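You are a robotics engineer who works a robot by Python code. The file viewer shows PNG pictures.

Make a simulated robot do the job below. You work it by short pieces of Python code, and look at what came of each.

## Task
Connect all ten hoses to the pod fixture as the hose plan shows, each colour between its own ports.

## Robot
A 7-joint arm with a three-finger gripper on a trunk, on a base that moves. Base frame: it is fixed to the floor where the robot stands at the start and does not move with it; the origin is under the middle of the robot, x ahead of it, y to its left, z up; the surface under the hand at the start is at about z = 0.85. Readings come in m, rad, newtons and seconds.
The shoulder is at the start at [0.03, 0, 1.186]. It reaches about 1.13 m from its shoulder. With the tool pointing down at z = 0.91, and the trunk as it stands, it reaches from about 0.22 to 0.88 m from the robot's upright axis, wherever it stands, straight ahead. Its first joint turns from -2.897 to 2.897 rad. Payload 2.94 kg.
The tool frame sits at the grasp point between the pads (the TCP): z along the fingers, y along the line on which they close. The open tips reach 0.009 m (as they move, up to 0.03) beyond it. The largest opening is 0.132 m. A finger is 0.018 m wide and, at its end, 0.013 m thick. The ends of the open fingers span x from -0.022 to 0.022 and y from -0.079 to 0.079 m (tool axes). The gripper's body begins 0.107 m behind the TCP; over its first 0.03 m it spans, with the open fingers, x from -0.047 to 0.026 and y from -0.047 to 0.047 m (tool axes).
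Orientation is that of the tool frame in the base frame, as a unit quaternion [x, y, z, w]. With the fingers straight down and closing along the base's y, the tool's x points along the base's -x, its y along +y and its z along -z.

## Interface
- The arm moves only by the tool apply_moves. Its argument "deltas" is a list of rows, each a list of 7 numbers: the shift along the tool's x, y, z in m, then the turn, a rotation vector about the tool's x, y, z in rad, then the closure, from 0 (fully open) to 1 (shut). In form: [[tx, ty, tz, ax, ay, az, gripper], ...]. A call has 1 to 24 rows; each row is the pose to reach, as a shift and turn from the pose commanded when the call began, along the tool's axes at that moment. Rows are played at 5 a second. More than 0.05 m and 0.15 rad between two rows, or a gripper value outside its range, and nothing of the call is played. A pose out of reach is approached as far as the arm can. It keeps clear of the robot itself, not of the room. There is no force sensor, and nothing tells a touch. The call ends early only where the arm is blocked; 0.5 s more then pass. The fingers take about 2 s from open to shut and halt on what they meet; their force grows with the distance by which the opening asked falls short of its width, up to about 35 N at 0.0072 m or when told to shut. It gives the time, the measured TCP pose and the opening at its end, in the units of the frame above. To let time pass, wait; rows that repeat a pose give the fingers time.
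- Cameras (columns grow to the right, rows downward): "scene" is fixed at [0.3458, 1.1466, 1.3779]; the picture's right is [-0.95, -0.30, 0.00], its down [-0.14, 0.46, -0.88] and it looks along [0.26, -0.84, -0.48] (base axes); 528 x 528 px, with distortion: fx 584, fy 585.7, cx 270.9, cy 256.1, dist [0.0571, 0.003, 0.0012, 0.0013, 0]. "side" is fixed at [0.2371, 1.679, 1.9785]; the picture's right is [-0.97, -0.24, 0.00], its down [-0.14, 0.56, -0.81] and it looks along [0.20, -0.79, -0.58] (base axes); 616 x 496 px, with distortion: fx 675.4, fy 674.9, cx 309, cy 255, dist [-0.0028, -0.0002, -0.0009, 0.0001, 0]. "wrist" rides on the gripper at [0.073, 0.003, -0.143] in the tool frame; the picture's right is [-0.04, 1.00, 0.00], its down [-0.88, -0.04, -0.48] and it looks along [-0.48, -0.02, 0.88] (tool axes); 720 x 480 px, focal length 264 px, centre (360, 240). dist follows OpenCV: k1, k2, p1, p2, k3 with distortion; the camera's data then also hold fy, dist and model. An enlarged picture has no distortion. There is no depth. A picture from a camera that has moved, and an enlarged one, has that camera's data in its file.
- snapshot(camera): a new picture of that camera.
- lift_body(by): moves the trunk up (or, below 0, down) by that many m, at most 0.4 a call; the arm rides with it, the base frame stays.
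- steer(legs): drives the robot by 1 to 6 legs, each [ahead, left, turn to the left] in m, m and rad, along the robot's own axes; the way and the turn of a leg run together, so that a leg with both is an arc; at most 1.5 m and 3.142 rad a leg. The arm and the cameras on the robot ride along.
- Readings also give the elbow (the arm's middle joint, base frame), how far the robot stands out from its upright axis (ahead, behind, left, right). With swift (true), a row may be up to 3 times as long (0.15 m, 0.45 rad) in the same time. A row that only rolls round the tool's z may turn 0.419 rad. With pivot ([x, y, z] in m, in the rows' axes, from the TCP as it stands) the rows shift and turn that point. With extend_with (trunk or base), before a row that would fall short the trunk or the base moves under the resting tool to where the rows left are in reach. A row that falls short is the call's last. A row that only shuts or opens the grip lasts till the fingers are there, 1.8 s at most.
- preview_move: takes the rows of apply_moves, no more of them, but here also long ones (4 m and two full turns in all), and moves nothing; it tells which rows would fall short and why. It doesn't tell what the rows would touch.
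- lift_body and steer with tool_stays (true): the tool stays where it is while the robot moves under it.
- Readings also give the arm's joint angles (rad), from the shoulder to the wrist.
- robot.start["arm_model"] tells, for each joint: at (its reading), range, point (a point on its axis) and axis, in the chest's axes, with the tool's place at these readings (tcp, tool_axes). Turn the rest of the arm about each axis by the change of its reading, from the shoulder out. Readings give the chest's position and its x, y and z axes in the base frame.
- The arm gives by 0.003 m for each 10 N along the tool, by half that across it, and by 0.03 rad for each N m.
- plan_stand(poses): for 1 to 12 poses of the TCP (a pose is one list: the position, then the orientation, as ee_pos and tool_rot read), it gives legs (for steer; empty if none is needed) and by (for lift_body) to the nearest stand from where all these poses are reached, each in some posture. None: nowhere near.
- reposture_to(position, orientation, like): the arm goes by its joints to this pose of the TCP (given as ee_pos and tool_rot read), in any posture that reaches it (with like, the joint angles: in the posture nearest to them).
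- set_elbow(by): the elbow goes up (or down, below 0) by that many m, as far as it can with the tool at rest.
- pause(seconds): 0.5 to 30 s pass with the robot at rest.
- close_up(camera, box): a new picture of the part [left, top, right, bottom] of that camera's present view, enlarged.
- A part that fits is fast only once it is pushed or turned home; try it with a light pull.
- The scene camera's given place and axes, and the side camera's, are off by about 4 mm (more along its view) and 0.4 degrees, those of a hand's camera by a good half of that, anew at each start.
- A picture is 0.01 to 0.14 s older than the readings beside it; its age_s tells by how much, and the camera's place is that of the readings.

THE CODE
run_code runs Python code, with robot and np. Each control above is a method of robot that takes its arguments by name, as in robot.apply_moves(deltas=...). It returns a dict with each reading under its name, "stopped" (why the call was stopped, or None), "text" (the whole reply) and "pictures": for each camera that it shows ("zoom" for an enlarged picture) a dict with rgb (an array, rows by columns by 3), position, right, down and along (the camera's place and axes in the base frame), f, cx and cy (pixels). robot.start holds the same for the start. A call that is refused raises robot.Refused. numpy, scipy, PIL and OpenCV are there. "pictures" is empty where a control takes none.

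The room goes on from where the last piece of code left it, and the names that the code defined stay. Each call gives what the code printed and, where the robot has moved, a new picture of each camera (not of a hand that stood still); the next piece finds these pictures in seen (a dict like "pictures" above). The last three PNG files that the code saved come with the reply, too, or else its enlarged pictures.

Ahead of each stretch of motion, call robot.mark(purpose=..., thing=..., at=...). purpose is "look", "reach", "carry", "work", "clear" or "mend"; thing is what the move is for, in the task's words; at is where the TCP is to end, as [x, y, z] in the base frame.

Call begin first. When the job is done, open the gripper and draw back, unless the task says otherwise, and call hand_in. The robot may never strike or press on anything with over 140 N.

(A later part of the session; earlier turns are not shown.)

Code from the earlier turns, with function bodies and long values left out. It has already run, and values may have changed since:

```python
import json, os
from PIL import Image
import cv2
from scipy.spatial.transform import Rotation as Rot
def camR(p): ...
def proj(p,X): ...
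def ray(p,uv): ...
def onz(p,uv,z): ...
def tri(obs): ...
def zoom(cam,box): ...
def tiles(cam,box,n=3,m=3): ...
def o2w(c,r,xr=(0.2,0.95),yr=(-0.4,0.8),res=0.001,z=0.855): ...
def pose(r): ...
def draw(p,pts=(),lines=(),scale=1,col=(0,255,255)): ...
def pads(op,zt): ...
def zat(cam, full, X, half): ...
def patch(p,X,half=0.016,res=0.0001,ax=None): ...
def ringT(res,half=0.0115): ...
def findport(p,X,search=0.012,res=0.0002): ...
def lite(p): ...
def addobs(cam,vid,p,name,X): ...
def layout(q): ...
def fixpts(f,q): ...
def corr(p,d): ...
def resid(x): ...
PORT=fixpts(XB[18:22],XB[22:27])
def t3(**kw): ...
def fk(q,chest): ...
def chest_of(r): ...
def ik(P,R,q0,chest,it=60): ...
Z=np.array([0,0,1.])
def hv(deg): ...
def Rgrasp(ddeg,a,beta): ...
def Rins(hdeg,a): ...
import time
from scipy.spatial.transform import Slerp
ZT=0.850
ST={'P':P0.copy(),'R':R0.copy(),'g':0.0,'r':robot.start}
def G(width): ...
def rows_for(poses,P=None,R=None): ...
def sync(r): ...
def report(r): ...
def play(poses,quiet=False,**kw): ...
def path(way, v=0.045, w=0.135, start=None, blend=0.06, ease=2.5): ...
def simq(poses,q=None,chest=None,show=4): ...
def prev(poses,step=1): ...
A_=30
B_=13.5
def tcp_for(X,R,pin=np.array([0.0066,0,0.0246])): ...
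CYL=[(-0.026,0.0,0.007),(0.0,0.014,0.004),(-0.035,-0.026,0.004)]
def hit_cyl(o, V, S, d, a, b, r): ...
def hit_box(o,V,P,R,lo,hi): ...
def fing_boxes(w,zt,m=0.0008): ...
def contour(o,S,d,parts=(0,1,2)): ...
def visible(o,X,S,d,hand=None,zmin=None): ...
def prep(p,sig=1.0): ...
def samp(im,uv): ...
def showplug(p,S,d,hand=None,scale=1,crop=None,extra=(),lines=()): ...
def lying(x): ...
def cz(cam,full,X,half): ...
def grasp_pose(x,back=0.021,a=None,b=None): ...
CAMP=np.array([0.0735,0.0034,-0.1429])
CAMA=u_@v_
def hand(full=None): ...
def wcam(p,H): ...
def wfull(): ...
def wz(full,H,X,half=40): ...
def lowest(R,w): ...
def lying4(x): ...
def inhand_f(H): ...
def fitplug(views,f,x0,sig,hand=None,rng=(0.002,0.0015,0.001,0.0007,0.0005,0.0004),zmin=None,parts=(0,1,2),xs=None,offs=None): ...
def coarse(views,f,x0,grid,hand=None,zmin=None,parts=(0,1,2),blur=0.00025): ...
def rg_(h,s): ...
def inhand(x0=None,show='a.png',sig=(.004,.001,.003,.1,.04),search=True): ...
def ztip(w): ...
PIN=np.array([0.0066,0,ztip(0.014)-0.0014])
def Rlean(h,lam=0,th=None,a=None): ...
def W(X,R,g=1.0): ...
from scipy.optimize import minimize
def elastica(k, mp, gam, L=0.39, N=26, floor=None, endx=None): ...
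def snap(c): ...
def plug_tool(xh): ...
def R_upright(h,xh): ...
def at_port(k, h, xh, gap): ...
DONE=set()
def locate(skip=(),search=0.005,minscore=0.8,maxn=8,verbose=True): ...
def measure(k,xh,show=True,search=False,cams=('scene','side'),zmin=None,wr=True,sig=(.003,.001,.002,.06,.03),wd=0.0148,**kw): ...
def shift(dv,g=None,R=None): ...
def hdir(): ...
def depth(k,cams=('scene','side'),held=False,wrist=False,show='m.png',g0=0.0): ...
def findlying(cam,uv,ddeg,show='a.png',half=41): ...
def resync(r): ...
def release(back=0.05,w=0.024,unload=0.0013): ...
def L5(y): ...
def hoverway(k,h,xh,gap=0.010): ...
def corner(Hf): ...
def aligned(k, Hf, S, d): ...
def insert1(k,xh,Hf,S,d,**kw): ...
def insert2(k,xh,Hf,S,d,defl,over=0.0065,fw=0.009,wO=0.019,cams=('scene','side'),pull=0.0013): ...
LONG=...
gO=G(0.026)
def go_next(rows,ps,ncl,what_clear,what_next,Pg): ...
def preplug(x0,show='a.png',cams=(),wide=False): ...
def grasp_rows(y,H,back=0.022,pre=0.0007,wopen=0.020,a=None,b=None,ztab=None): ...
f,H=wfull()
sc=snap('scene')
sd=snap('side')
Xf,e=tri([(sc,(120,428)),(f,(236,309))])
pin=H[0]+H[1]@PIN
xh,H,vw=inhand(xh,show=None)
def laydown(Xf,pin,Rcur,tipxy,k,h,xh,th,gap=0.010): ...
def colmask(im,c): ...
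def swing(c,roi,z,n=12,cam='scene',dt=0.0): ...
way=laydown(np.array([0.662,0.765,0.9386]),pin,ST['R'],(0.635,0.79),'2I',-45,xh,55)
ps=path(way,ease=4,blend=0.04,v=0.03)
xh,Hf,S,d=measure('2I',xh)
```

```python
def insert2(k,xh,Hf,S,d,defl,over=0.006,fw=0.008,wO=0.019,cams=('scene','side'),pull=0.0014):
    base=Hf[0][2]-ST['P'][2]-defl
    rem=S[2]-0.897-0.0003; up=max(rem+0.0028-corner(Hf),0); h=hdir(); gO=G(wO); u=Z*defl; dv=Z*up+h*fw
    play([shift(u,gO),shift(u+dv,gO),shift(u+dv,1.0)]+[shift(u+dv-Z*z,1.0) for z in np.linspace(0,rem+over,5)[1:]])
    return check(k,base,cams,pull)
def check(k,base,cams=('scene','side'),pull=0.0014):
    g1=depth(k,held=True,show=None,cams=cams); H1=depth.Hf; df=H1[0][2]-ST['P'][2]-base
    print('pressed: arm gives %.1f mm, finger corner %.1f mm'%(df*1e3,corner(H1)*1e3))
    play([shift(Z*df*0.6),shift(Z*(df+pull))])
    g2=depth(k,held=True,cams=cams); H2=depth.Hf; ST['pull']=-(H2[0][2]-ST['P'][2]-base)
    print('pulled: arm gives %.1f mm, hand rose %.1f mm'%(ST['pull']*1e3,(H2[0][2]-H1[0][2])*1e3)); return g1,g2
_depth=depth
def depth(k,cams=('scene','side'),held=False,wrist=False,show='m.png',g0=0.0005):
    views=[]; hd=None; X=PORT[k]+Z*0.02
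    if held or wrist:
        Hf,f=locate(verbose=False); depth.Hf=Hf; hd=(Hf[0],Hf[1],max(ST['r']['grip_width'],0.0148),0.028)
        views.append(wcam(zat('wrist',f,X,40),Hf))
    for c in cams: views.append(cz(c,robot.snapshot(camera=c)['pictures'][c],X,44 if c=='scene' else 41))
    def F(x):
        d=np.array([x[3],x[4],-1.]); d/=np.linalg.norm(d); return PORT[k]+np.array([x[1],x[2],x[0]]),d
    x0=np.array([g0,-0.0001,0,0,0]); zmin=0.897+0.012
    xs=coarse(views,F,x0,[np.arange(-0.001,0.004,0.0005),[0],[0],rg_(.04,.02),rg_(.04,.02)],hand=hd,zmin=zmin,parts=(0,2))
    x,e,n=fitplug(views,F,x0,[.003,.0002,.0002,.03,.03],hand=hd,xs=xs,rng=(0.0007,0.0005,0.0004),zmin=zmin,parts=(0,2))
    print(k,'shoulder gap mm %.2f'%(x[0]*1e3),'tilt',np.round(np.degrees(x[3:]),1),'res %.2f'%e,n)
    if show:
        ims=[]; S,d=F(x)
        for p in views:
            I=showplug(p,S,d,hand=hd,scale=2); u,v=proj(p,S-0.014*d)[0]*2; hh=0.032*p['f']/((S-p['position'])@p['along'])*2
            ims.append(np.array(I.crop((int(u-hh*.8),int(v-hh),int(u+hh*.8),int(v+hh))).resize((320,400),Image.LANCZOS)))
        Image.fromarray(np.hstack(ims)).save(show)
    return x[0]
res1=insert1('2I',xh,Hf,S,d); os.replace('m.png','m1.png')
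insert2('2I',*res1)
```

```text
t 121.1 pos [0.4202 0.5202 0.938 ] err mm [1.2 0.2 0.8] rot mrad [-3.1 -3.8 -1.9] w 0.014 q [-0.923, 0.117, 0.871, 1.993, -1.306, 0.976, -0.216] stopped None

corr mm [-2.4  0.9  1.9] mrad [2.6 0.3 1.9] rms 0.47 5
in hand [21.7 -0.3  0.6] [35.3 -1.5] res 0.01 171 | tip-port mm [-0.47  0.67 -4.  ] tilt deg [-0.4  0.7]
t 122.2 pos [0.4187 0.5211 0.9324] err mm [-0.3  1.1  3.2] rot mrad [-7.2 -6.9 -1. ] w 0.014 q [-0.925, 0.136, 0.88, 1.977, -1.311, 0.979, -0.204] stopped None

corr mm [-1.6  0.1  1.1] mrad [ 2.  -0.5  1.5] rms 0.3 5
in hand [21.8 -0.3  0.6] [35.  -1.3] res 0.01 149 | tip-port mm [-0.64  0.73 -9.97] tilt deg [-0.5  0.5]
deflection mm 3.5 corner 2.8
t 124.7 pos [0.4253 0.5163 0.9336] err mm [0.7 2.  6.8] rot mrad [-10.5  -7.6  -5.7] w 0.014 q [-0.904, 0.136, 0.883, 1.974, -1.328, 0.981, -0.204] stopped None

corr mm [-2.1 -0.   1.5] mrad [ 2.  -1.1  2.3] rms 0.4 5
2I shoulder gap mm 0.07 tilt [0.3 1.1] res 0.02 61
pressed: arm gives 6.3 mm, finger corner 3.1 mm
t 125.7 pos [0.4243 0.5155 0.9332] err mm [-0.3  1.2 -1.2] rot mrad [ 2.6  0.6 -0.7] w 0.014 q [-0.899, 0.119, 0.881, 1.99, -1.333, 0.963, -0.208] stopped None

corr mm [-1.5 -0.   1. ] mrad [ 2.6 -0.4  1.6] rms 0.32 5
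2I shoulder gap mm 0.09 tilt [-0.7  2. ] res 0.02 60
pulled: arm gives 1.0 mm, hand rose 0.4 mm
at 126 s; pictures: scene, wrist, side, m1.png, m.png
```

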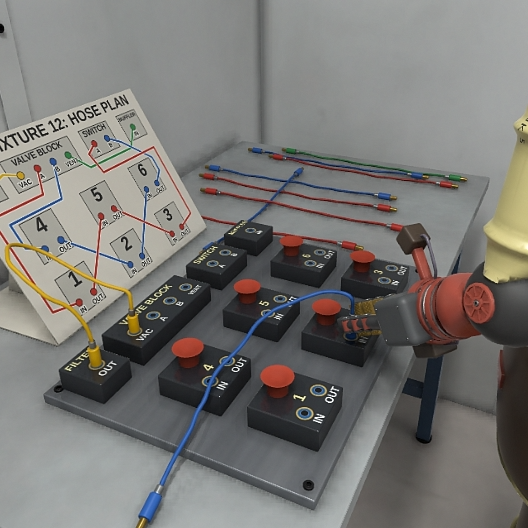

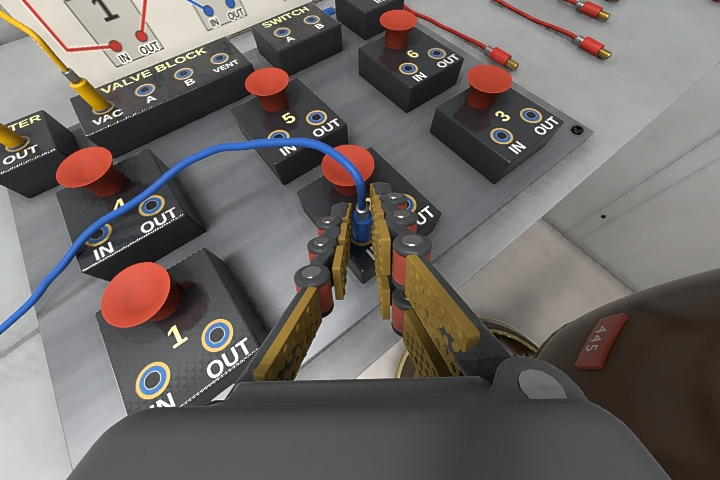

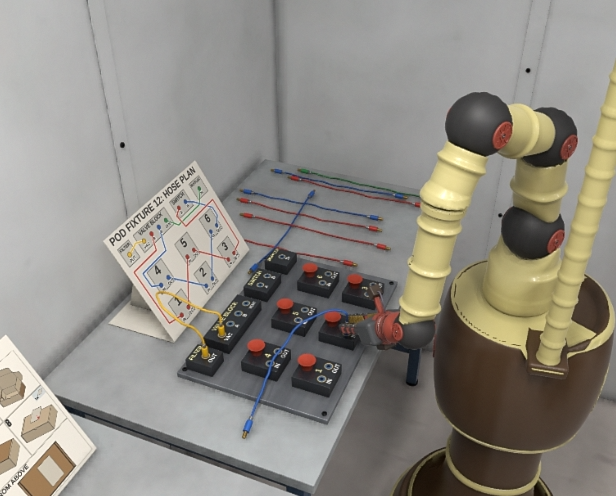

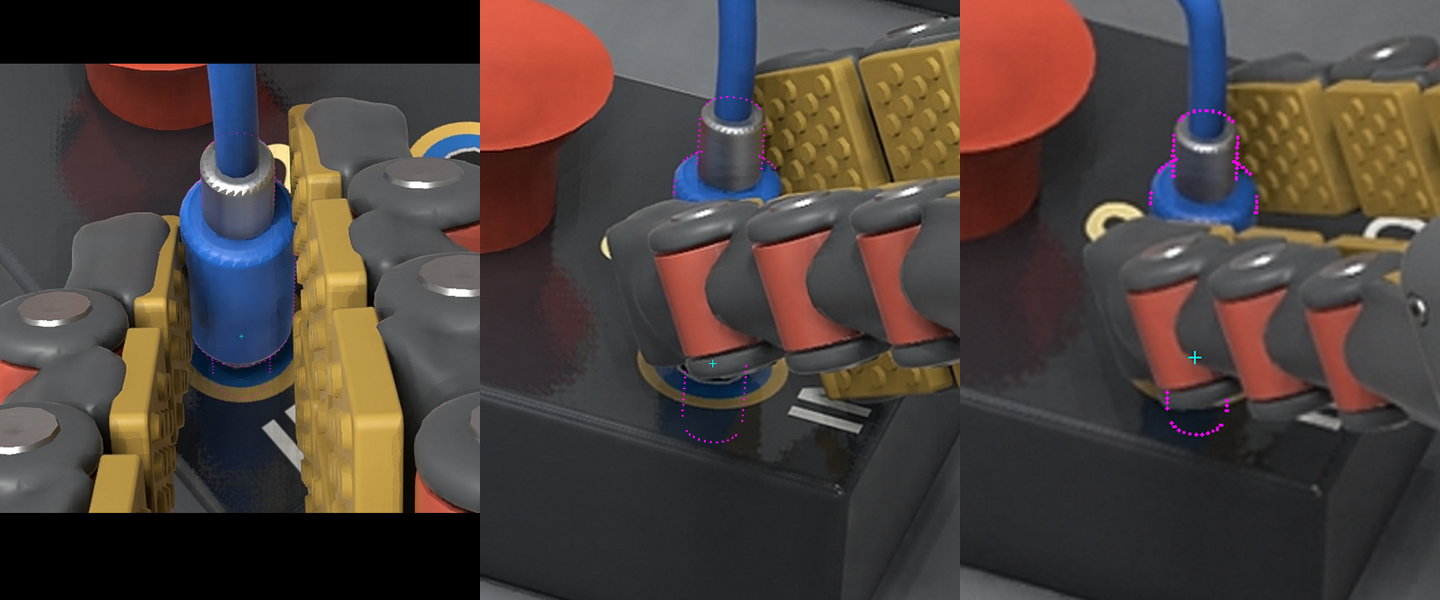

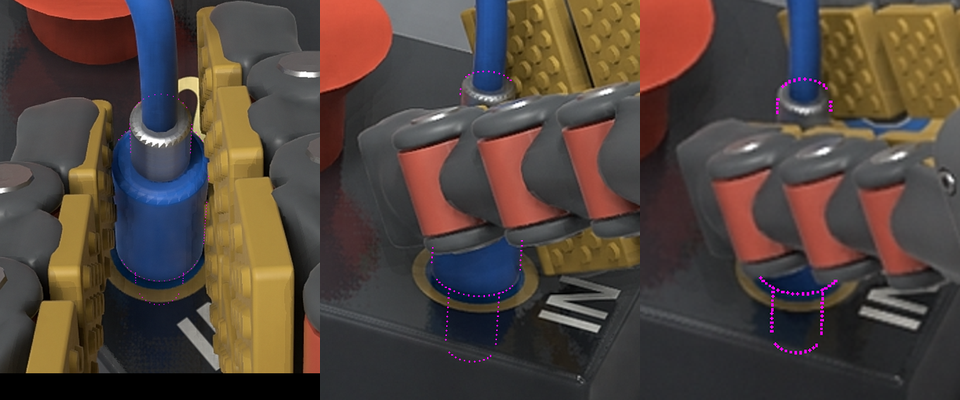

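```python
DONE.add('2I')
xB=findlying('side',(248,427),55,show='b.png')
Pg,Rg=grasp_pose(xB,0.022)
rows,st,wb=release(unload=ST['pull'])
way=[W([0.40,0.56,1.03],Rlean(-50,15),gO),W([0.49,0.68,1.06],Rlean(-90,55),gO),(Pg-0.12*Rg[:,2],Rg,gO),(Pg-0.04*Rg[:,2],Rg,gO)]
ps=path([wb]+way,start=st,blend=0.04); simq(ps); prev(ps)
r=go_next(rows,ps,4,'blue plug in pod 2 IN','blue hose, second plug',Pg)
y,H=preplug(xB)
```

```text
plug [0.5901 0.7935] 75.2 res 0.03 92
0 [0.4198 0.5192 0.9391] [-0.91  0.12  0.87  1.99 -1.32  0.97 -0.22] 
4 [0.3956 0.5886 1.0477] [-0.96 -0.03  0.58  2.04 -0.84  1.   -0.6 ] 
8 [0.453  0.6496 1.0705] [-0.74  0.07  0.45  1.84 -0.39  0.94 -0.81] 
12 [0.5188 0.6949 1.0584] [-0.52  0.19  0.41  1.69  0.12  0.84 -1.05] 
16 [0.5968 0.7146 0.9808] [-0.3   0.38  0.53  1.54  0.83  0.78 -1.59] 
19 [0.5945 0.7549 0.9157] [-0.36  0.49  0.57  1.47  0.95  0.7  -1.67] 
every row is in reach
t 128.6 pos [0.3874 0.5729 1.031 ] err mm [-0.2  0.4 -0.3] rot mrad [1.4 0.9 1.5] w 0.0257 q [-1.007, -0.031, 0.642, 2.075, -0.949, 1.014, -0.517] stopped None
t 132.4 pos [0.5953 0.7532 0.9155] err mm [ 0.8 -1.7 -0.2] rot mrad [ 3.1  3.8 -2. ] w 0.0257 q [-0.361, 0.461, 0.609, 1.459, 0.951, 0.703, -1.662] stopped None
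plug [0.59   0.7981] 86.4 moved mm [-0.1  4.6] dz -0.4 mm, incline 8.4 deg res 0.06 99
at 132 s; pictures: scene, wrist, side, b.png, a.png
```

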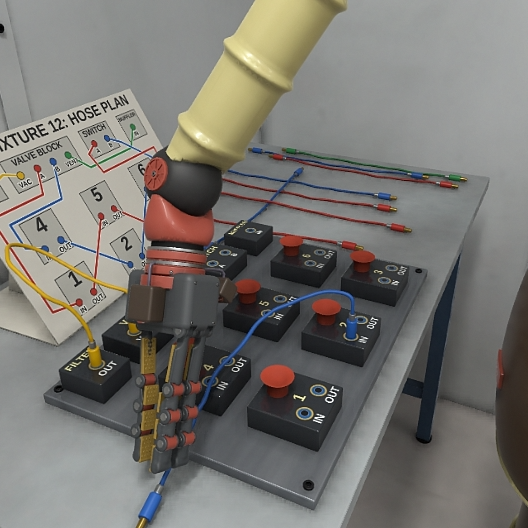

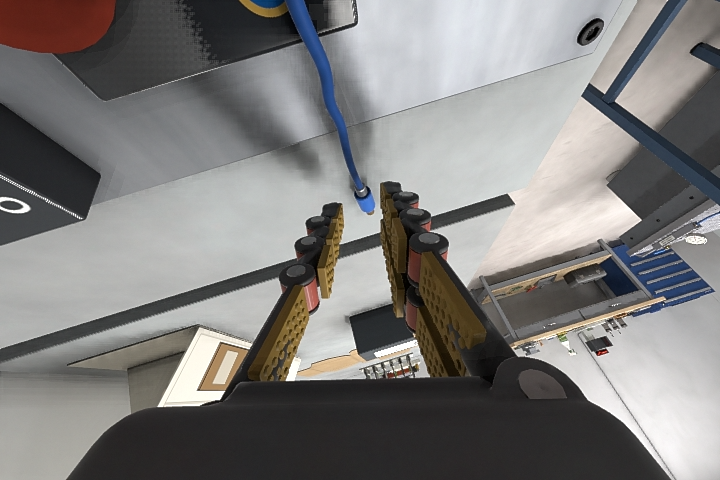

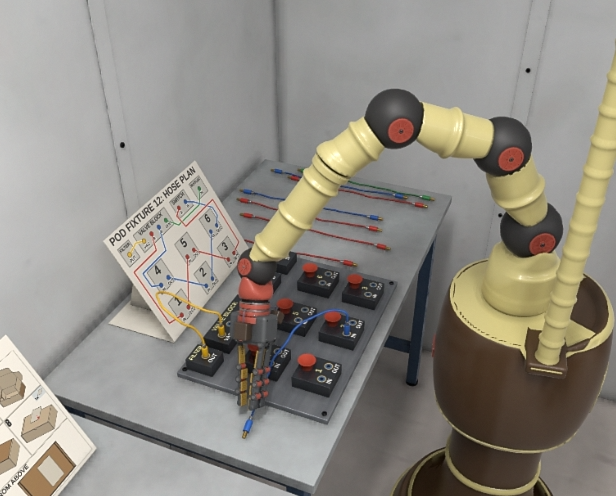

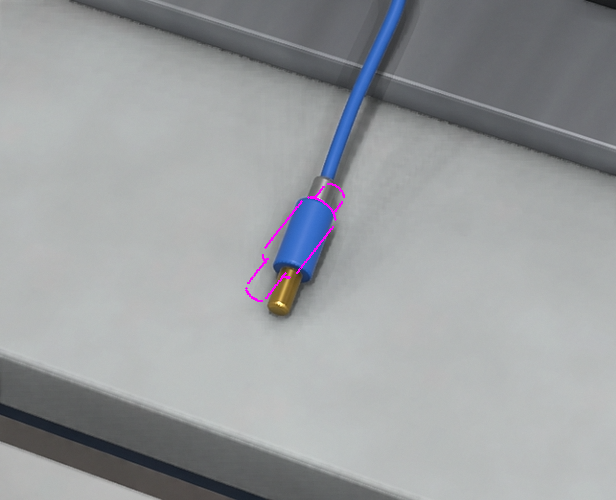

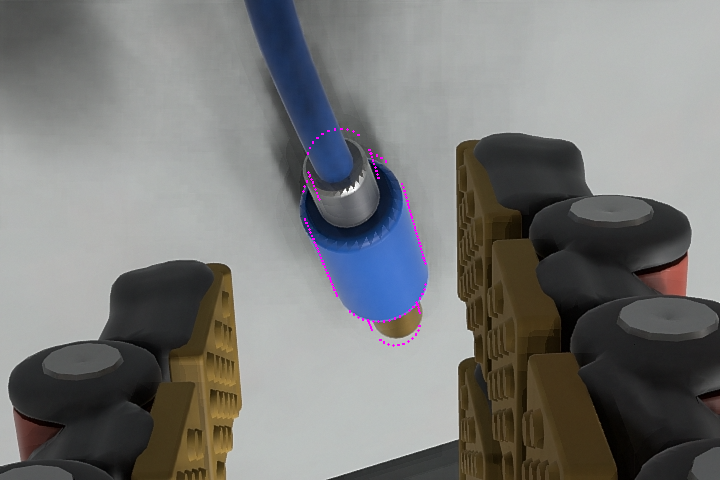

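```python
def fit5(x0,cams=('wrist','side','scene'),show='a.png',wide=1.0):
    x0=np.r_[x0,0,0][:5]; S,d=L5(x0); views=[]; f,H=wfull(); hd=(H[0],H[1],ST['r']['grip_width'],0.029)
    for c in cams: views.append(wz(f,H,S-0.01*d) if c=='wrist' else cz(c,robot.snapshot(camera=c)['pictures'][c],S,44 if c=='scene' else 41))
    def T(y):  # height follows from the incline: the plug rests on the table
        g=abs(y[4]); return np.r_[y[:3],y[3]+max(0.013*np.sin(g)+0.007*(np.cos(g)-1),0.0275*np.sin(g)+0.004*np.cos(g)-0.007),y[4]]
    F=lambda y:L5(T(y)); xs=x0.copy(); xs[3]=0
    xs=coarse(views,F,xs,[rg_(.005*wide,.0017),rg_(.005*wide,.0017),rg_(.2*wide,.1),[0],[0]],hand=hd,blur=0.0009)
    xs=coarse(views,F,xs,[rg_(.002,.001),rg_(.002,.001),rg_(.07,.07),[0],rg_(.21,.07)],hand=hd,blur=0.0005)
    y,e,n=fitplug(views,F,xs,[.005,.005,.2,.002,.2],hand=hd,rng=(0.002,0.0015,0.001,0.0007,0.0005,0.0004))
    if 'wrist' in cams and len(cams)>1: y,e,n=fitplug(views[:1],F,y,[.002,.002,.05,.001,.03],hand=hd,rng=(0.001,0.0007,0.0005,0.0004))
    fit5.ztab=ZT+y[3]; y=T(y)
    print('plug',y[:2],np.degrees(y[2]).round(1),'table dz %.1f mm, incline %.1f deg res %.2f'%((fit5.ztab-ZT)*1e3,np.degrees(y[4]),e),n)
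    if show: Image.fromarray(np.hstack([np.array(showplug(v,*L5(y),hand=hd))[:480,max(0,v['rgb'].shape[1]//2-240):v['rgb'].shape[1]//2+240] for v in views])).save(show)
    return y,H
y,H=fit5(y,cams=('wrist','side'))
```

```text
plug [0.5896 0.7945] 84.9 table dz -1.4 mm, incline 5.7 deg res 0.10 83
at 132 s; pictures: a.png
```

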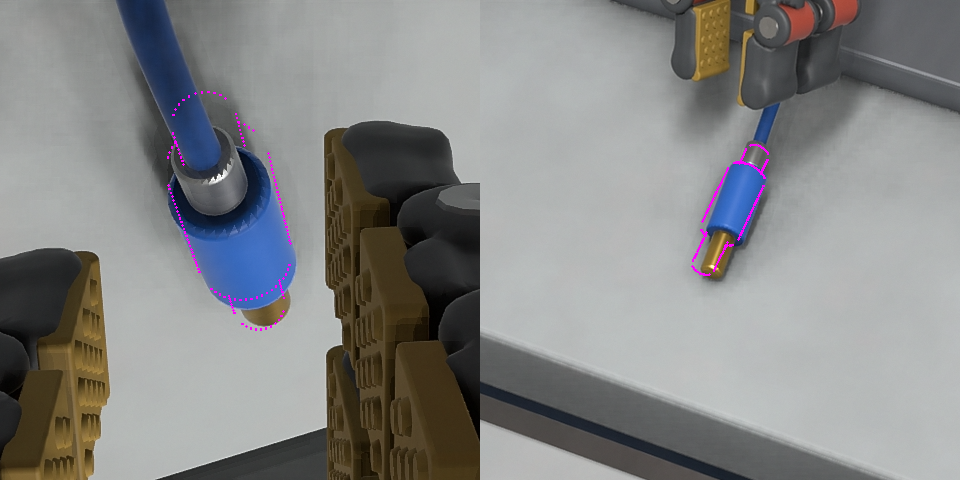

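```python
CIRC=np.linspace(0,2*np.pi,16,endpoint=False)
def hull(p,S,d,i):
    a,b,r=CYL[i]; e1=np.cross(d,[0.3,0.1,0.95] if abs(d[2])<0.8 else [1,0,0]); e1/=np.linalg.norm(e1); e2=np.cross(d,e1)
    c=r*(np.cos(CIRC)[:,None]*e1+np.sin(CIRC)[:,None]*e2); return cv2.convexHull(proj(p,np.r_[S+a*d+c,S+b*d+c]).astype(np.float32))[:,0]
def regionfit(views,F,x0,steps,col):
    S,d=F(x0); pre=[]
    for p in views:
        pxm=p['f']/((S-p['position'])@p['along']); sc=2500/pxm; im=cv2.resize(p['rgb'],None,fx=sc,fy=sc,interpolation=cv2.INTER_AREA)
        hsv=cv2.cvtColor(im,cv2.COLOR_RGB2HSV).astype(int)
        m=cv2.morphologyEx(colmask(im,col).astype(np.uint8),cv2.MORPH_OPEN,cv2.getStructuringElement(cv2.MORPH_ELLIPSE,(5,5))).astype(np.float32)
        t=((hsv[...,0]>12)&(hsv[...,0]<30)&(hsv[...,1]>90)).astype(np.float32); pre.append((p,sc,m,t))
    def cost(z):
        S,d=F(x0+z*steps); s=0
        for p,sc,m,t in pre:
            L=np.zeros(m.shape,np.uint8); front=(p['position']-S)@d>0
            for i in ((2,0,1) if front else (1,0,2)): cv2.fillConvexPoly(L,np.round((hull(p,S,d,i)*sc-0.5)*16).astype(np.int32),i+1,shift=4)
            s+=(2*m[L==1]-1).sum()+(2*t[L==2]-1).sum()*1.0-(m[L==3]).sum()-m[L==2].sum()*0.5
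        return -s/1000+0.002*(z**2).sum()
    best=None; rs=np.random.RandomState(0)
    for k in range(4):
        z0=np.zeros(len(x0)) if best is None else best.x+rs.randn(len(x0))*0.3
        r=minimize(cost,z0,method='Nelder-Mead',options={'initial_simplex':np.r_[[z0],z0+np.eye(len(x0))*(1 if k<2 else .4)],'maxfev':250,'xatol':0.02,'fatol':0.002})
        if best is None or r.fun<best.fun: best=r
    return x0+best.x*steps
def fit5(x0,col,cams=('wrist','side','scene'),show='a.png'):
    x0=np.r_[x0,0,0][:5]; S,d=L5(x0); views=[]; f,H=wfull(); hd=(H[0],H[1],ST['r']['grip_width'],0.029)
    for c in cams: views.append(wz(f,H,S-0.01*d) if c=='wrist' else cz(c,robot.snapshot(camera=c)['pictures'][c],S,44 if c=='scene' else 41))
    def T(y):
        g=abs(y[4]); return np.r_[y[:3],y[3]+max(0.013*np.sin(g)+0.007*(np.cos(g)-1),0.027*np.sin(g)+0.004*np.cos(g)-0.007),y[4]]
    F=lambda y:L5(T(y)); xs=x0.copy(); xs[3]=0
    xs=regionfit(views,F,xs,np.array([.004,.004,.15,.0005,.1 if len(cams)>1 else .04]),col)
    y,e,n=fitplug(views,F,xs,[.005,.005,.2,.002,.2 if len(cams)>1 else .05],hand=hd,rng=(0.0015,0.001,0.0007,0.0005,0.0004))
    if 'wrist' in cams and len(cams)>1: y,e,n=fitplug(views[:1],F,y,[.002,.002,.05,.001,.03],hand=hd,rng=(0.0015,0.001,0.0007,0.0005,0.0004))
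    fit5.ztab=ZT+y[3]; y=T(y)
    print('plug',y[:2],np.degrees(y[2]).round(1),'table dz %.1f mm, incline %.1f deg res %.2f'%((fit5.ztab-ZT)*1e3,np.degrees(y[4]),e),n)
    if show: Image.fromarray(np.hstack([np.array(showplug(v,*L5(y),hand=hd))[:480,max(0,v['rgb'].shape[1]//2-240):v['rgb'].shape[1]//2+240] for v in views])).save(show)
    return y,H
y,H=fit5(y,'blue',cams=('wrist','side'))
```

```text
plug [0.5894 0.7958] 84.9 table dz -0.6 mm, incline 11.9 deg res 0.08 93
at 132 s; pictures: a.png
```

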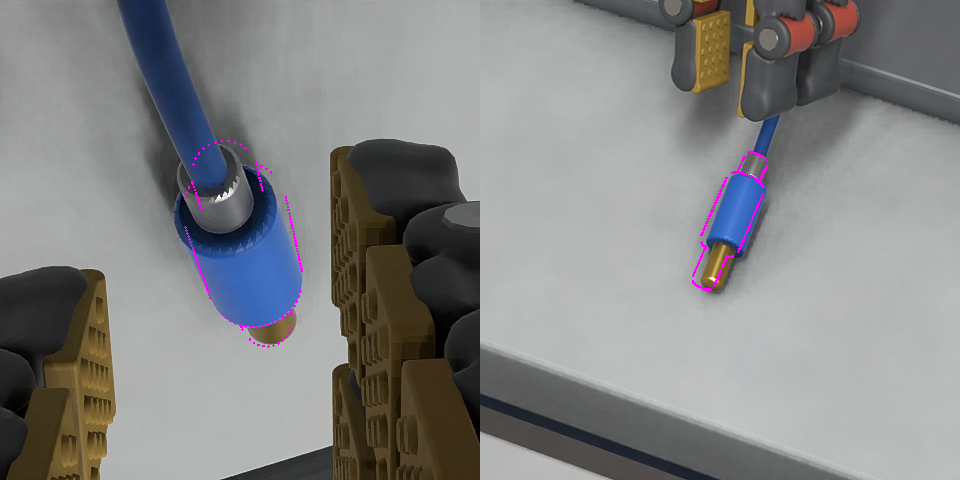

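```python
HB=np.array([-0.0018,0.0007,0.001])  # fixture frame minus hand readings
def hand(full=None):
    full=full or robot.snapshot(camera='wrist')['pictures']['wrist']
    Pe,Re=pose(ST['r']); u_,_,v_=np.linalg.svd(camR(full).T@CAMA); Rc=u_@v_
    Rm=Rot.from_matrix([Rc,Re]).mean().as_matrix(); Pc=full['position']-Rm@CAMP
    return (Pe+Pc)/2+HB,Rm
def resync(r):
    ST['r']=r; P,R=hand(); ST['P'],ST['R']=P-HB,R
f,H=wfull(); S,d=L5(y); vw=wz(f,H,S-0.01*d); vs=cz('side',robot.snapshot(camera='side')['pictures']['side'],S,41)
for vv in([vw],[vs],[vw,vs]):
    z=regionfit(vv,L5,y,np.array([.004,.004,.15,.001,.1]),'blue'); print(z[:2],np.degrees(z[2]),z[3],np.degrees(z[4]))
Image.fromarray(np.hstack([np.array(showplug(v,*L5(z)))[:480] for v in (vw,vs)])).save('a.png')
Image.fromarray((colmask(vw['rgb'],'blue')*255).astype(np.uint8)).save('b.png')
```

```text
[0.5884 0.7982] 88.54836759566703 0.0018962220249532124 15.504167166117478
[0.588  0.7954] 87.68643553017422 0.0019902238103344234 14.889201932277292
[0.5877 0.7965] 87.40453795638956 0.0032046106739467306 15.073712088211844
at 132 s; pictures: a.png, b.png
```

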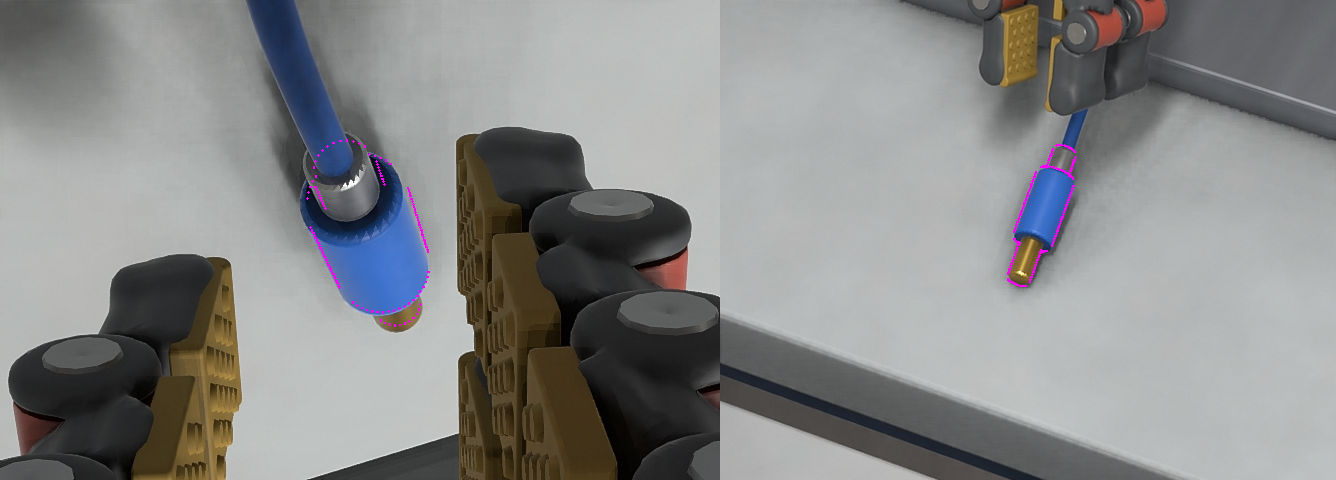

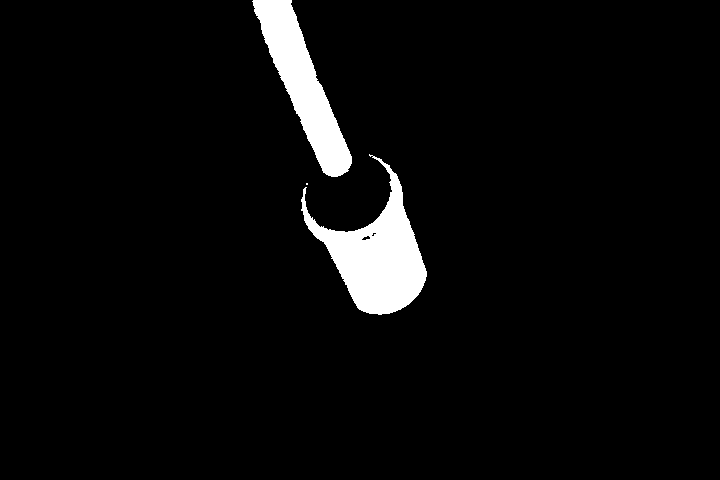

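```python
def colmask(im,c):
    h=cv2.cvtColor(im,cv2.COLOR_RGB2HSV).astype(int); H_,S_,V_=h[...,0],h[...,1],h[...,2]
    if c=='blue': return (H_>98)&(H_<120)&(S_>120)&(V_>25)
    if c=='red': return ((H_<6)|(H_>172))&(S_>140)&(V_>30)
    if c=='green': return (H_>50)&(H_<85)&(S_>100)&(V_>20)
y,H=fit5(z,'blue',cams=('wrist','side'))
```

```text
plug [0.5883 0.7973] 88.0 table dz -0.2 mm, incline 11.8 deg res 0.06 122
at 132 s; pictures: a.png
```

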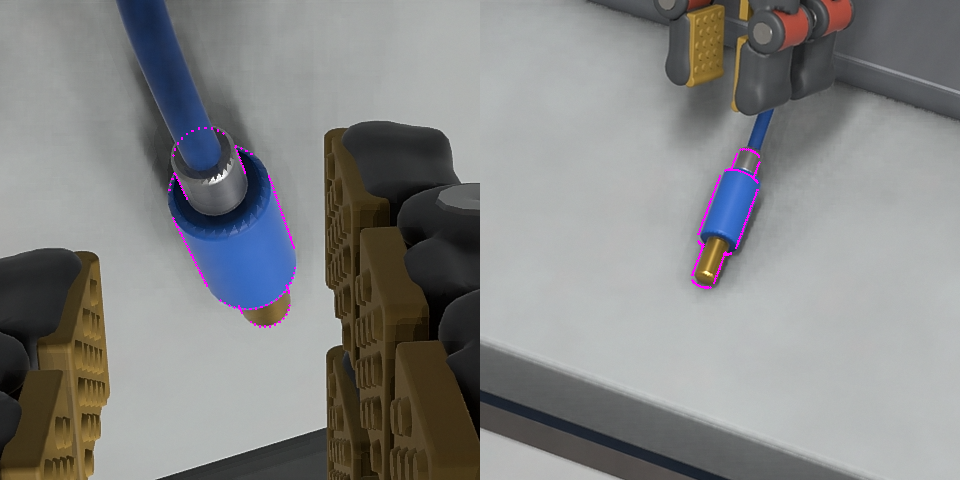

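```python
def grasp_rows(y,H,back=0.022,pre=0.0007,wopen=0.020,a=None,b=None,maxsink=0.0005):
    inc=y[4]; a=(a or A_); Rg=Rgrasp(np.degrees(y[2]),a,B_ if b is None else b)
    S,d=L5(y); Pg=S-back*d-Rg@PIN; ztab=fit5.ztab
    off=ST['P']-H[0]; ah=np.radians(a)+inc; n=Rg@np.array([np.sin(ah),0,np.cos(ah)])
    room=Pg[2]+lowest(Rg,0.014)-0.001-ztab; sink=min(room,maxsink); Pg=Pg+n*sink/abs(n[2])
    if room>maxsink+0.0005: pre=0
    up=max(ztab+0.0012-(Pg[2]+lowest(Rg,wopen)),0)
    P1=Pg+off+Z*up; P2=Pg+off-Z*pre; print('room %.1f sink %.1f up %.1f'%(room*1e3,sink*1e3,up*1e3))
    ps=path([(P1-0.02*Rg[:,2],Rg,G(wopen)),(P1,Rg,G(wopen))],v=0.016,w=0.1,blend=0.01,ease=1.5)
    return ps+([(P2,Rg,G(0.012))] if up+pre>0.0005 else [])+[(P2,Rg,1.0)]
r=play(grasp_rows(y,H,back=0.0238,b=10))
xh,H,vw=inhand(np.array([0.0238,-0.0003,0.0,np.radians(41.8),0]))
```

```text
room 3.2 sink 0.5 up 0.0
t 135.2 pos [0.5931 0.7794 0.8855] err mm [ 0.5 -0.4 -0.1] rot mrad [-0.8  2.  -0.4] w 0.0142 q [-0.405, 0.553, 0.604, 1.361, 0.874, 0.74, -1.78] stopped None
in hand mm [21.64 -0.34 -0.83] deg [41.7 -2.4] res 0.053 88 sd [1.1 0.1 0.6 7.2 2.6]
at 135 s; pictures: scene, wrist, side, a.png
```

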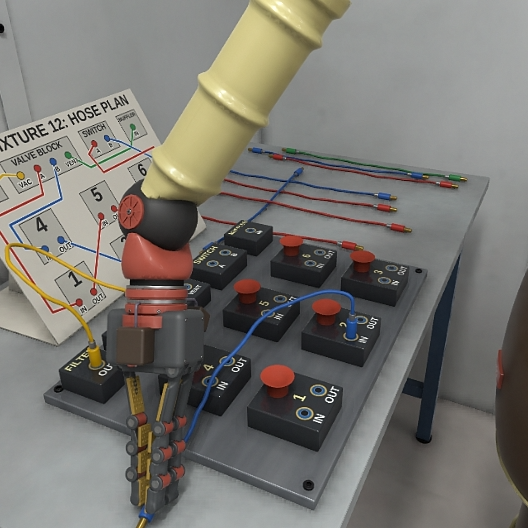

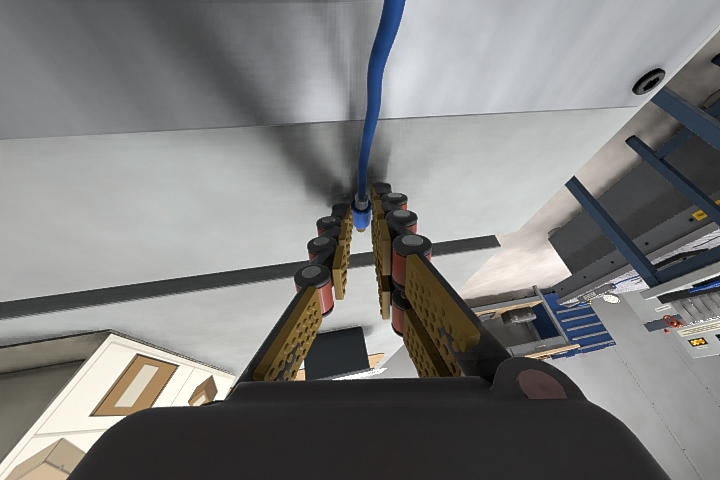

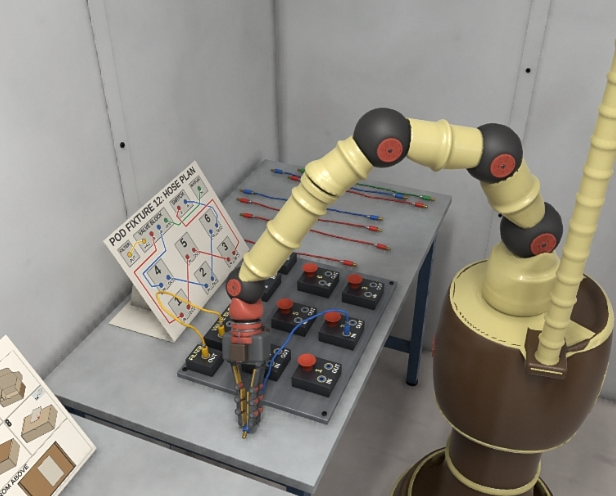

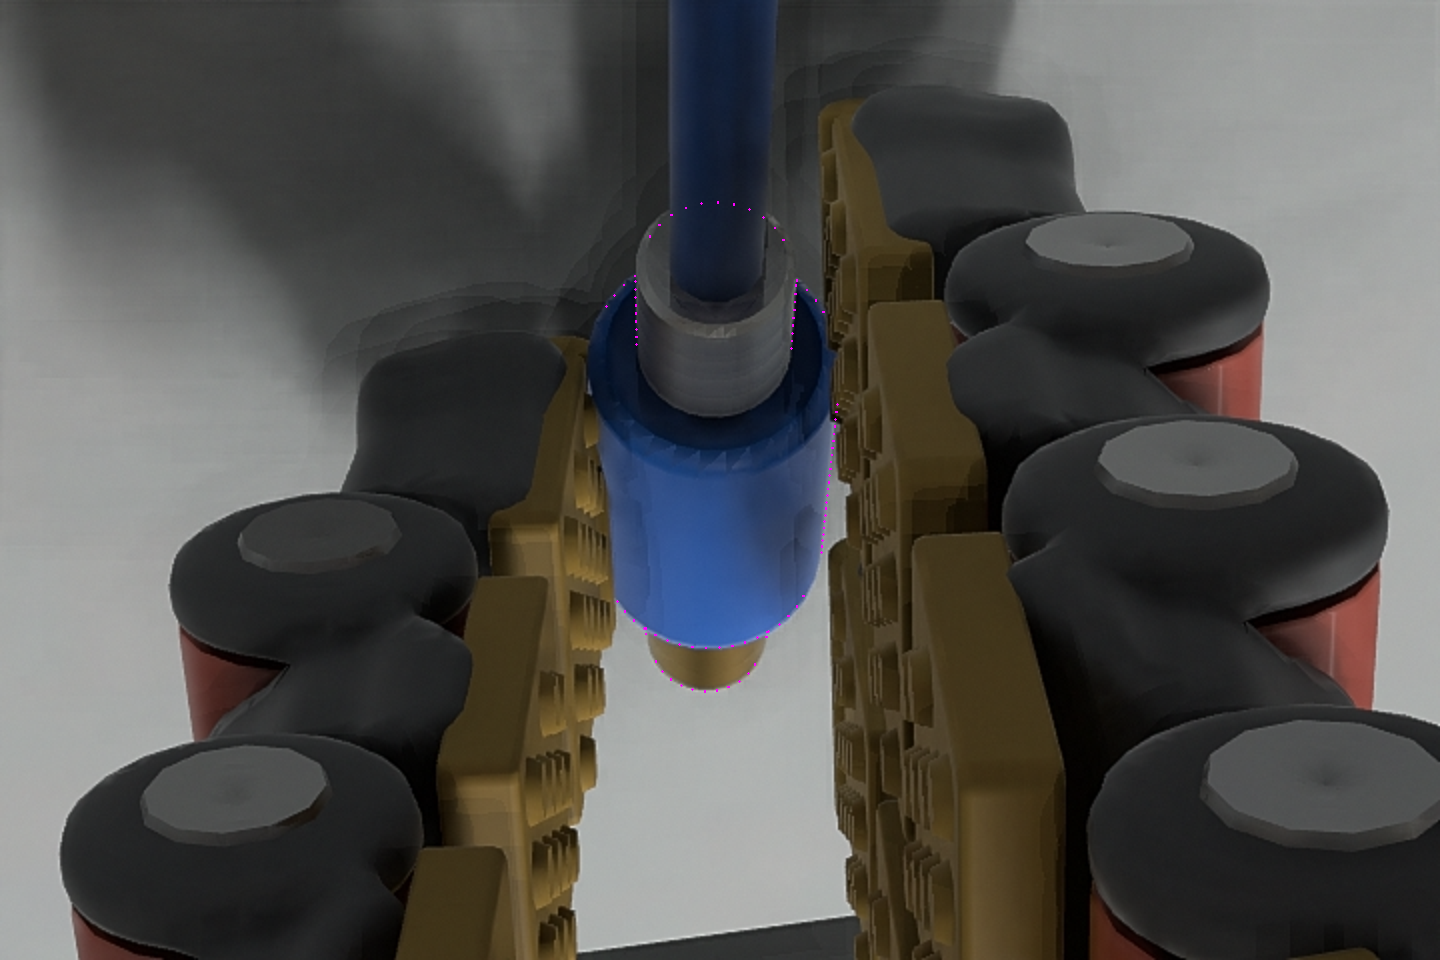

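```python
def carry2(k,h,xh,mids,what,gap=0.010,v=0.035,lift=0.035):
    hw=hoverway(k,h,xh,gap); robot.mark(purpose='carry',thing=what+' to '+LONG[k],at=[float(v) for v in hw[-1][0]])
    ps=path([shift([0,0,lift])]+mids+hw,blend=0.03,v=v); simq(ps); prev(ps,1+len(ps)//25); return ps
ah=np.degrees(xh[3])
ps=carry2('4O',-32,xh,[W([0.585,0.74,0.985],Rlean(-78,45,a=ah)),W([0.58,0.645,1.0],Rlean(-45,12,a=ah))],'blue hose')
r=play(ps)
xh,Hf,S,d=measure('4O',xh)
```

```text
0 [0.5926 0.7798 0.8924] [-0.4   0.55  0.6   1.36  0.87  0.74 -1.78] 
4 [0.5876 0.7625 0.9692] [-0.51  0.46  0.46  1.43  0.32  0.78 -1.36] 
8 [0.5785 0.7242 1.0122] [-0.65  0.39  0.42  1.49 -0.27  0.89 -1.1 ] 
12 [0.5669 0.667  1.0163] [-0.75  0.28  0.52  1.65 -0.81  0.87 -0.97] 
16 [0.559  0.6122 0.9615] [-0.77  0.22  0.75  1.76 -1.39  0.84 -0.62] 
17 [0.559  0.6122 0.9547] [-0.77  0.23  0.76  1.75 -1.4   0.84 -0.6 ] 
every row is in reach
t 139.3 pos [0.5597 0.6119 0.9546] err mm [ 0.7 -0.3 -0.1] rot mrad [3.2 1.4 1.3] w 0.0142 q [-0.77, 0.215, 0.77, 1.745, -1.405, 0.834, -0.602] stopped None
4O [-0.  -0.3] 0.52; 4I [ 0.1 -0.2] 0.45; 5I [-0.  -0.1] 0.95; VA [-0.3 -0.5] 0.96; 5O [-0.1 -0.2] 0.96; VB [-0.3 -0.4] 0.49; VENT [-0.3 -0.4] 0.96; 2O [ 0.1 -0.1] 0.9; 
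corr mm [-0.3  0.3  0.6] mrad [ 1.9 -0.3  2. ] rms 0.27 5
in hand [22.3 -0.3 -0.3] [40.9 -1.9] res 0.01 227 | tip-port mm [-0.93 -0.3   9.61] tilt deg [-1.1  0.2]
at 139 s; pictures: scene, wrist, side, m.png
```

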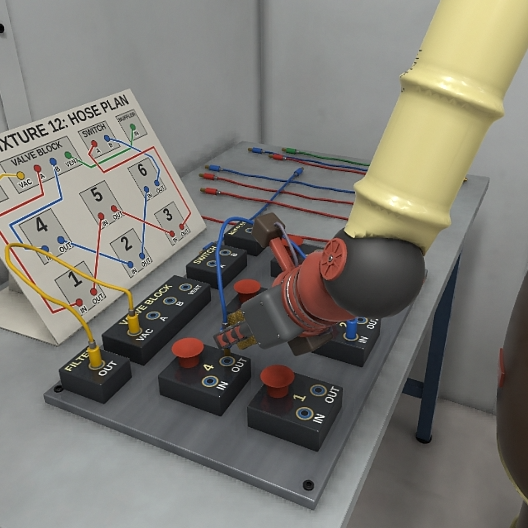

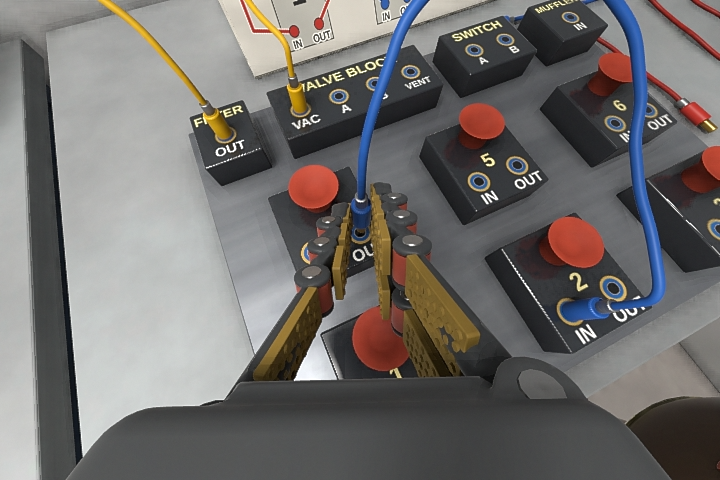

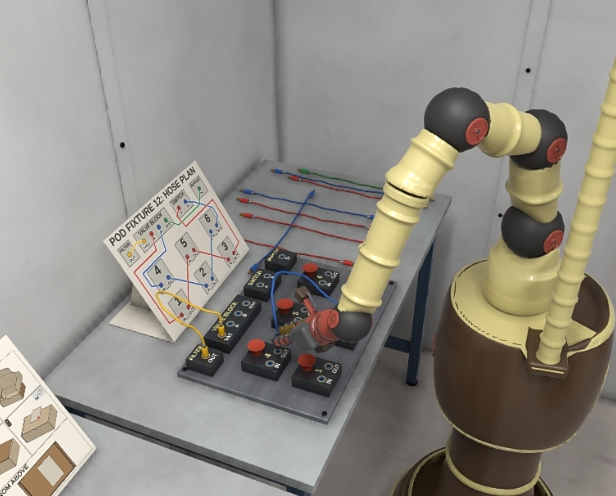

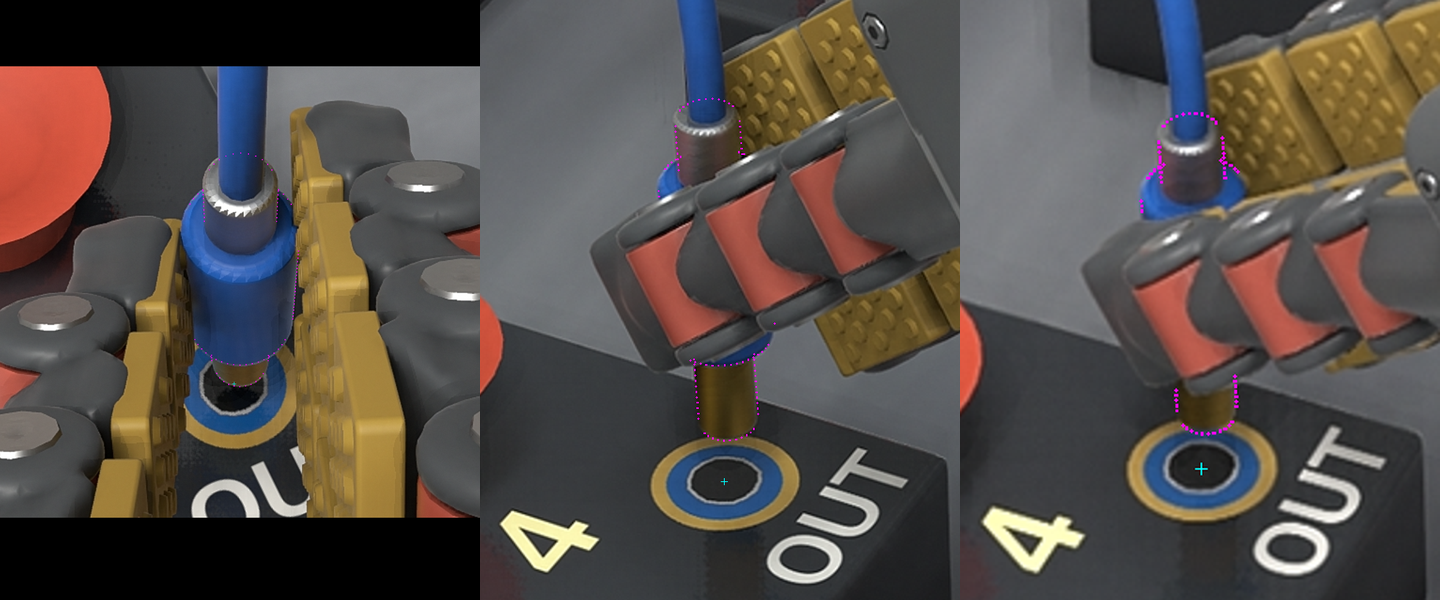

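```python
def corner(Hf): return min((Hf[0]+Hf[1]@np.array([-.022,yy,.028]))[2] for yy in(.007,.016))-0.897
def start_in(k,xh,Hf,S,d,**kw):
    Pm,Rm=aligned(k,Hf,S,d); gap=(S+0.0148*d)[2]-0.897
    base=Hf[0][2]-ST['P'][2]
    robot.mark(purpose='work',thing='push the plug into '+LONG[k],at=[float(v) for v in Pm-Z*0.0145])
    zs=[z for z in(0.005,0.0025) if z<gap-0.001]+[0.0008,-0.002,-0.0055]
    play([(Pm+Z*z,Rm,1.0) for z in zs])
    xh,Hf,S,d=measure(k,xh,verbose=False,**kw); e=S+0.0148*d-PORT[k]
    if e[2]>-0.0014 or np.hypot(*e[:2])>0.0011: raise RuntimeError('not in yet')
    print('corner minus shoulder mm %.1f'%((corner(Hf)-(S[2]-0.897))*1e3))
    return xh,Hf,S,d,base
def push_home(k,xh,Hf,S,d,base,tilt=0.0,over=0.0055,cams=('scene','side')):
    df=Hf[0][2]-ST['P'][2]-base; go=S[2]-0.897-0.0002-df+over
    ax=np.cross(Z,hdir()); c=ST['P']+(S+0.0074*d-Hf[0]); rows=[]
    for t in(0.25,0.5,0.75,1):
        dR=Rot.from_rotvec(ax*np.radians(tilt)*min(1,t*1.33)).as_matrix(); rows.append((c+dR@(ST['P']-c)-Z*go*t,dR@ST['R'],1.0))
    play(rows); return check(k,base,cams)
res1=start_in('4O',xh,Hf,S,d)
push_home('4O',*res1,tilt=2.0)
```

```text
t 140.6 pos [0.5603 0.6128 0.9404] err mm [1.4 0.1 1.2] rot mrad [-0.5 -1.1 -1. ] w 0.0142 q [-0.778, 0.243, 0.798, 1.721, -1.44, 0.848, -0.548] stopped None

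corr mm [-0.2  0.8  0.4] mrad [1.4 0.8 2.1] rms 0.26 5
in hand [21.6 -0.3 -0.5] [40.1 -1.8] res 0.01 172 | tip-port mm [-0.61  0.64 -3.76] tilt deg [-0.7  0.2]
corner minus shoulder mm -1.2
t 141.6 pos [0.56   0.6126 0.9324] err mm [-0.1  0.7  7.8] rot mrad [ -8.6 -12.9  -5.1] w 0.0142 q [-0.768, 0.258, 0.798, 1.709, -1.435, 0.826, -0.553] stopped None

corr mm [ 0.5 -0.1 -0.2] mrad [3.8 0.5 2.1] rms 0.34 5
4O shoulder gap mm 1.57 tilt [-1.4 -0.8] res 0.02 111
pressed: arm gives 6.9 mm, finger corner 1.0 mm
t 142.5 pos [0.5605 0.6123 0.9327] err mm [ 0.4  0.4 -0.2] rot mrad [-0.4 -1.3 -1. ] w 0.0142 q [-0.763, 0.248, 0.792, 1.719, -1.429, 0.812, -0.564] stopped None

corr mm [ 0.6 -0.4 -0.1] mrad [2.  0.4 1.8] rms 0.26 5
4O shoulder gap mm 1.21 tilt [-2.5 -0.1] res 0.01 110
pulled: arm gives 1.1 mm, hand rose 0.3 mm
at 142 s; pictures: scene, wrist, side, m.png
```

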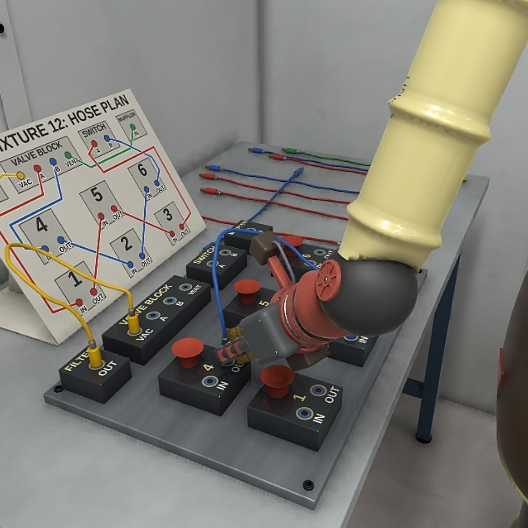

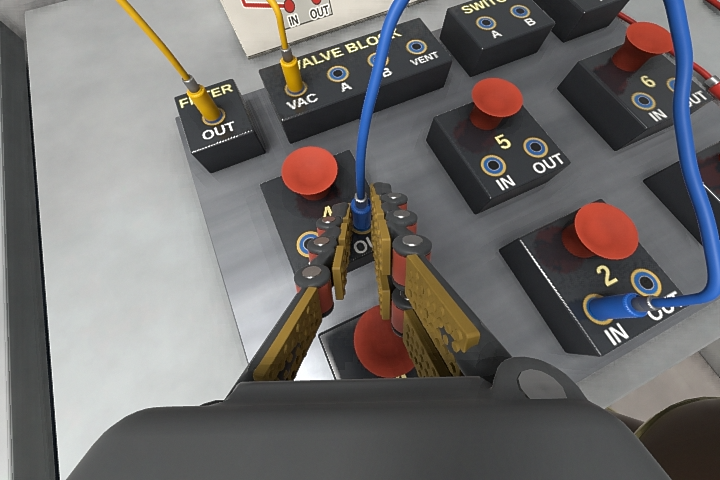

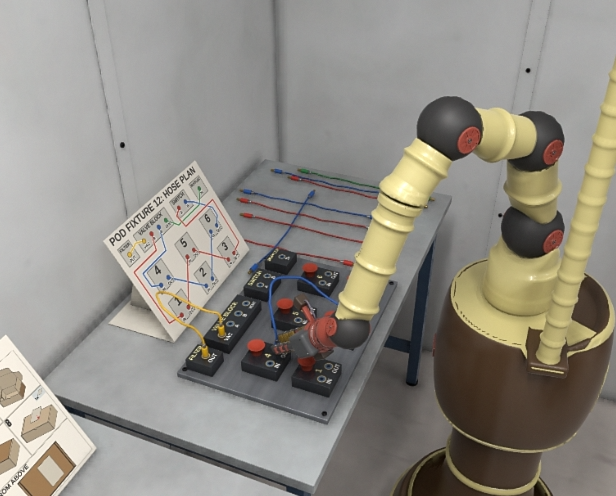

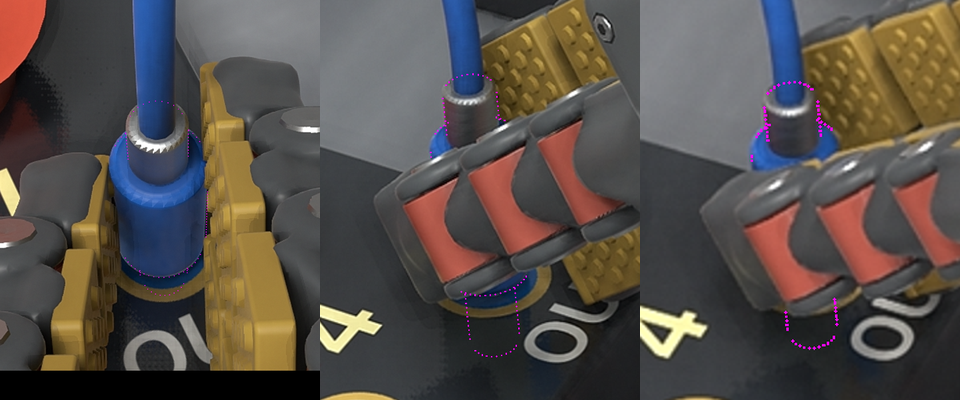

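```python
Hf=depth.Hf; S=PORT['4O']+Z*0.0015
insert2('4O',xh,Hf,S,-Z,-ST['pull'],fw=0.006)
```

```text
t 144.7 pos [0.5639 0.611  0.9331] err mm [-1.2  2.4  5.7] rot mrad [ 3.6 -7.   1.3] w 0.0142 q [-0.75, 0.251, 0.794, 1.712, -1.443, 0.806, -0.562] stopped None

corr mm [ 0.2 -0.3  0.2] mrad [1.8 1.  1. ] rms 0.26 5
4O shoulder gap mm -0.83 tilt [-2.4 -1.8] res 0.12 67
pressed: arm gives 5.3 mm, finger corner 2.1 mm
t 145.3 pos [0.5643 0.6109 0.9332] err mm [-0.8  2.3 -0.9] rot mrad [4.4 2.  0.5] w 0.0142 q [-0.747, 0.248, 0.791, 1.717, -1.436, 0.799, -0.572] stopped None

corr mm [-0.2 -0.4  0.1] mrad [2.6 0.5 2.3] rms 0.32 5
4O shoulder gap mm -0.26 tilt [-2.1 -1.8] res 0.05 70
pulled: arm gives 1.3 mm, hand rose 0.1 mm
at 145 s; pictures: scene, wrist, side, m.png
```

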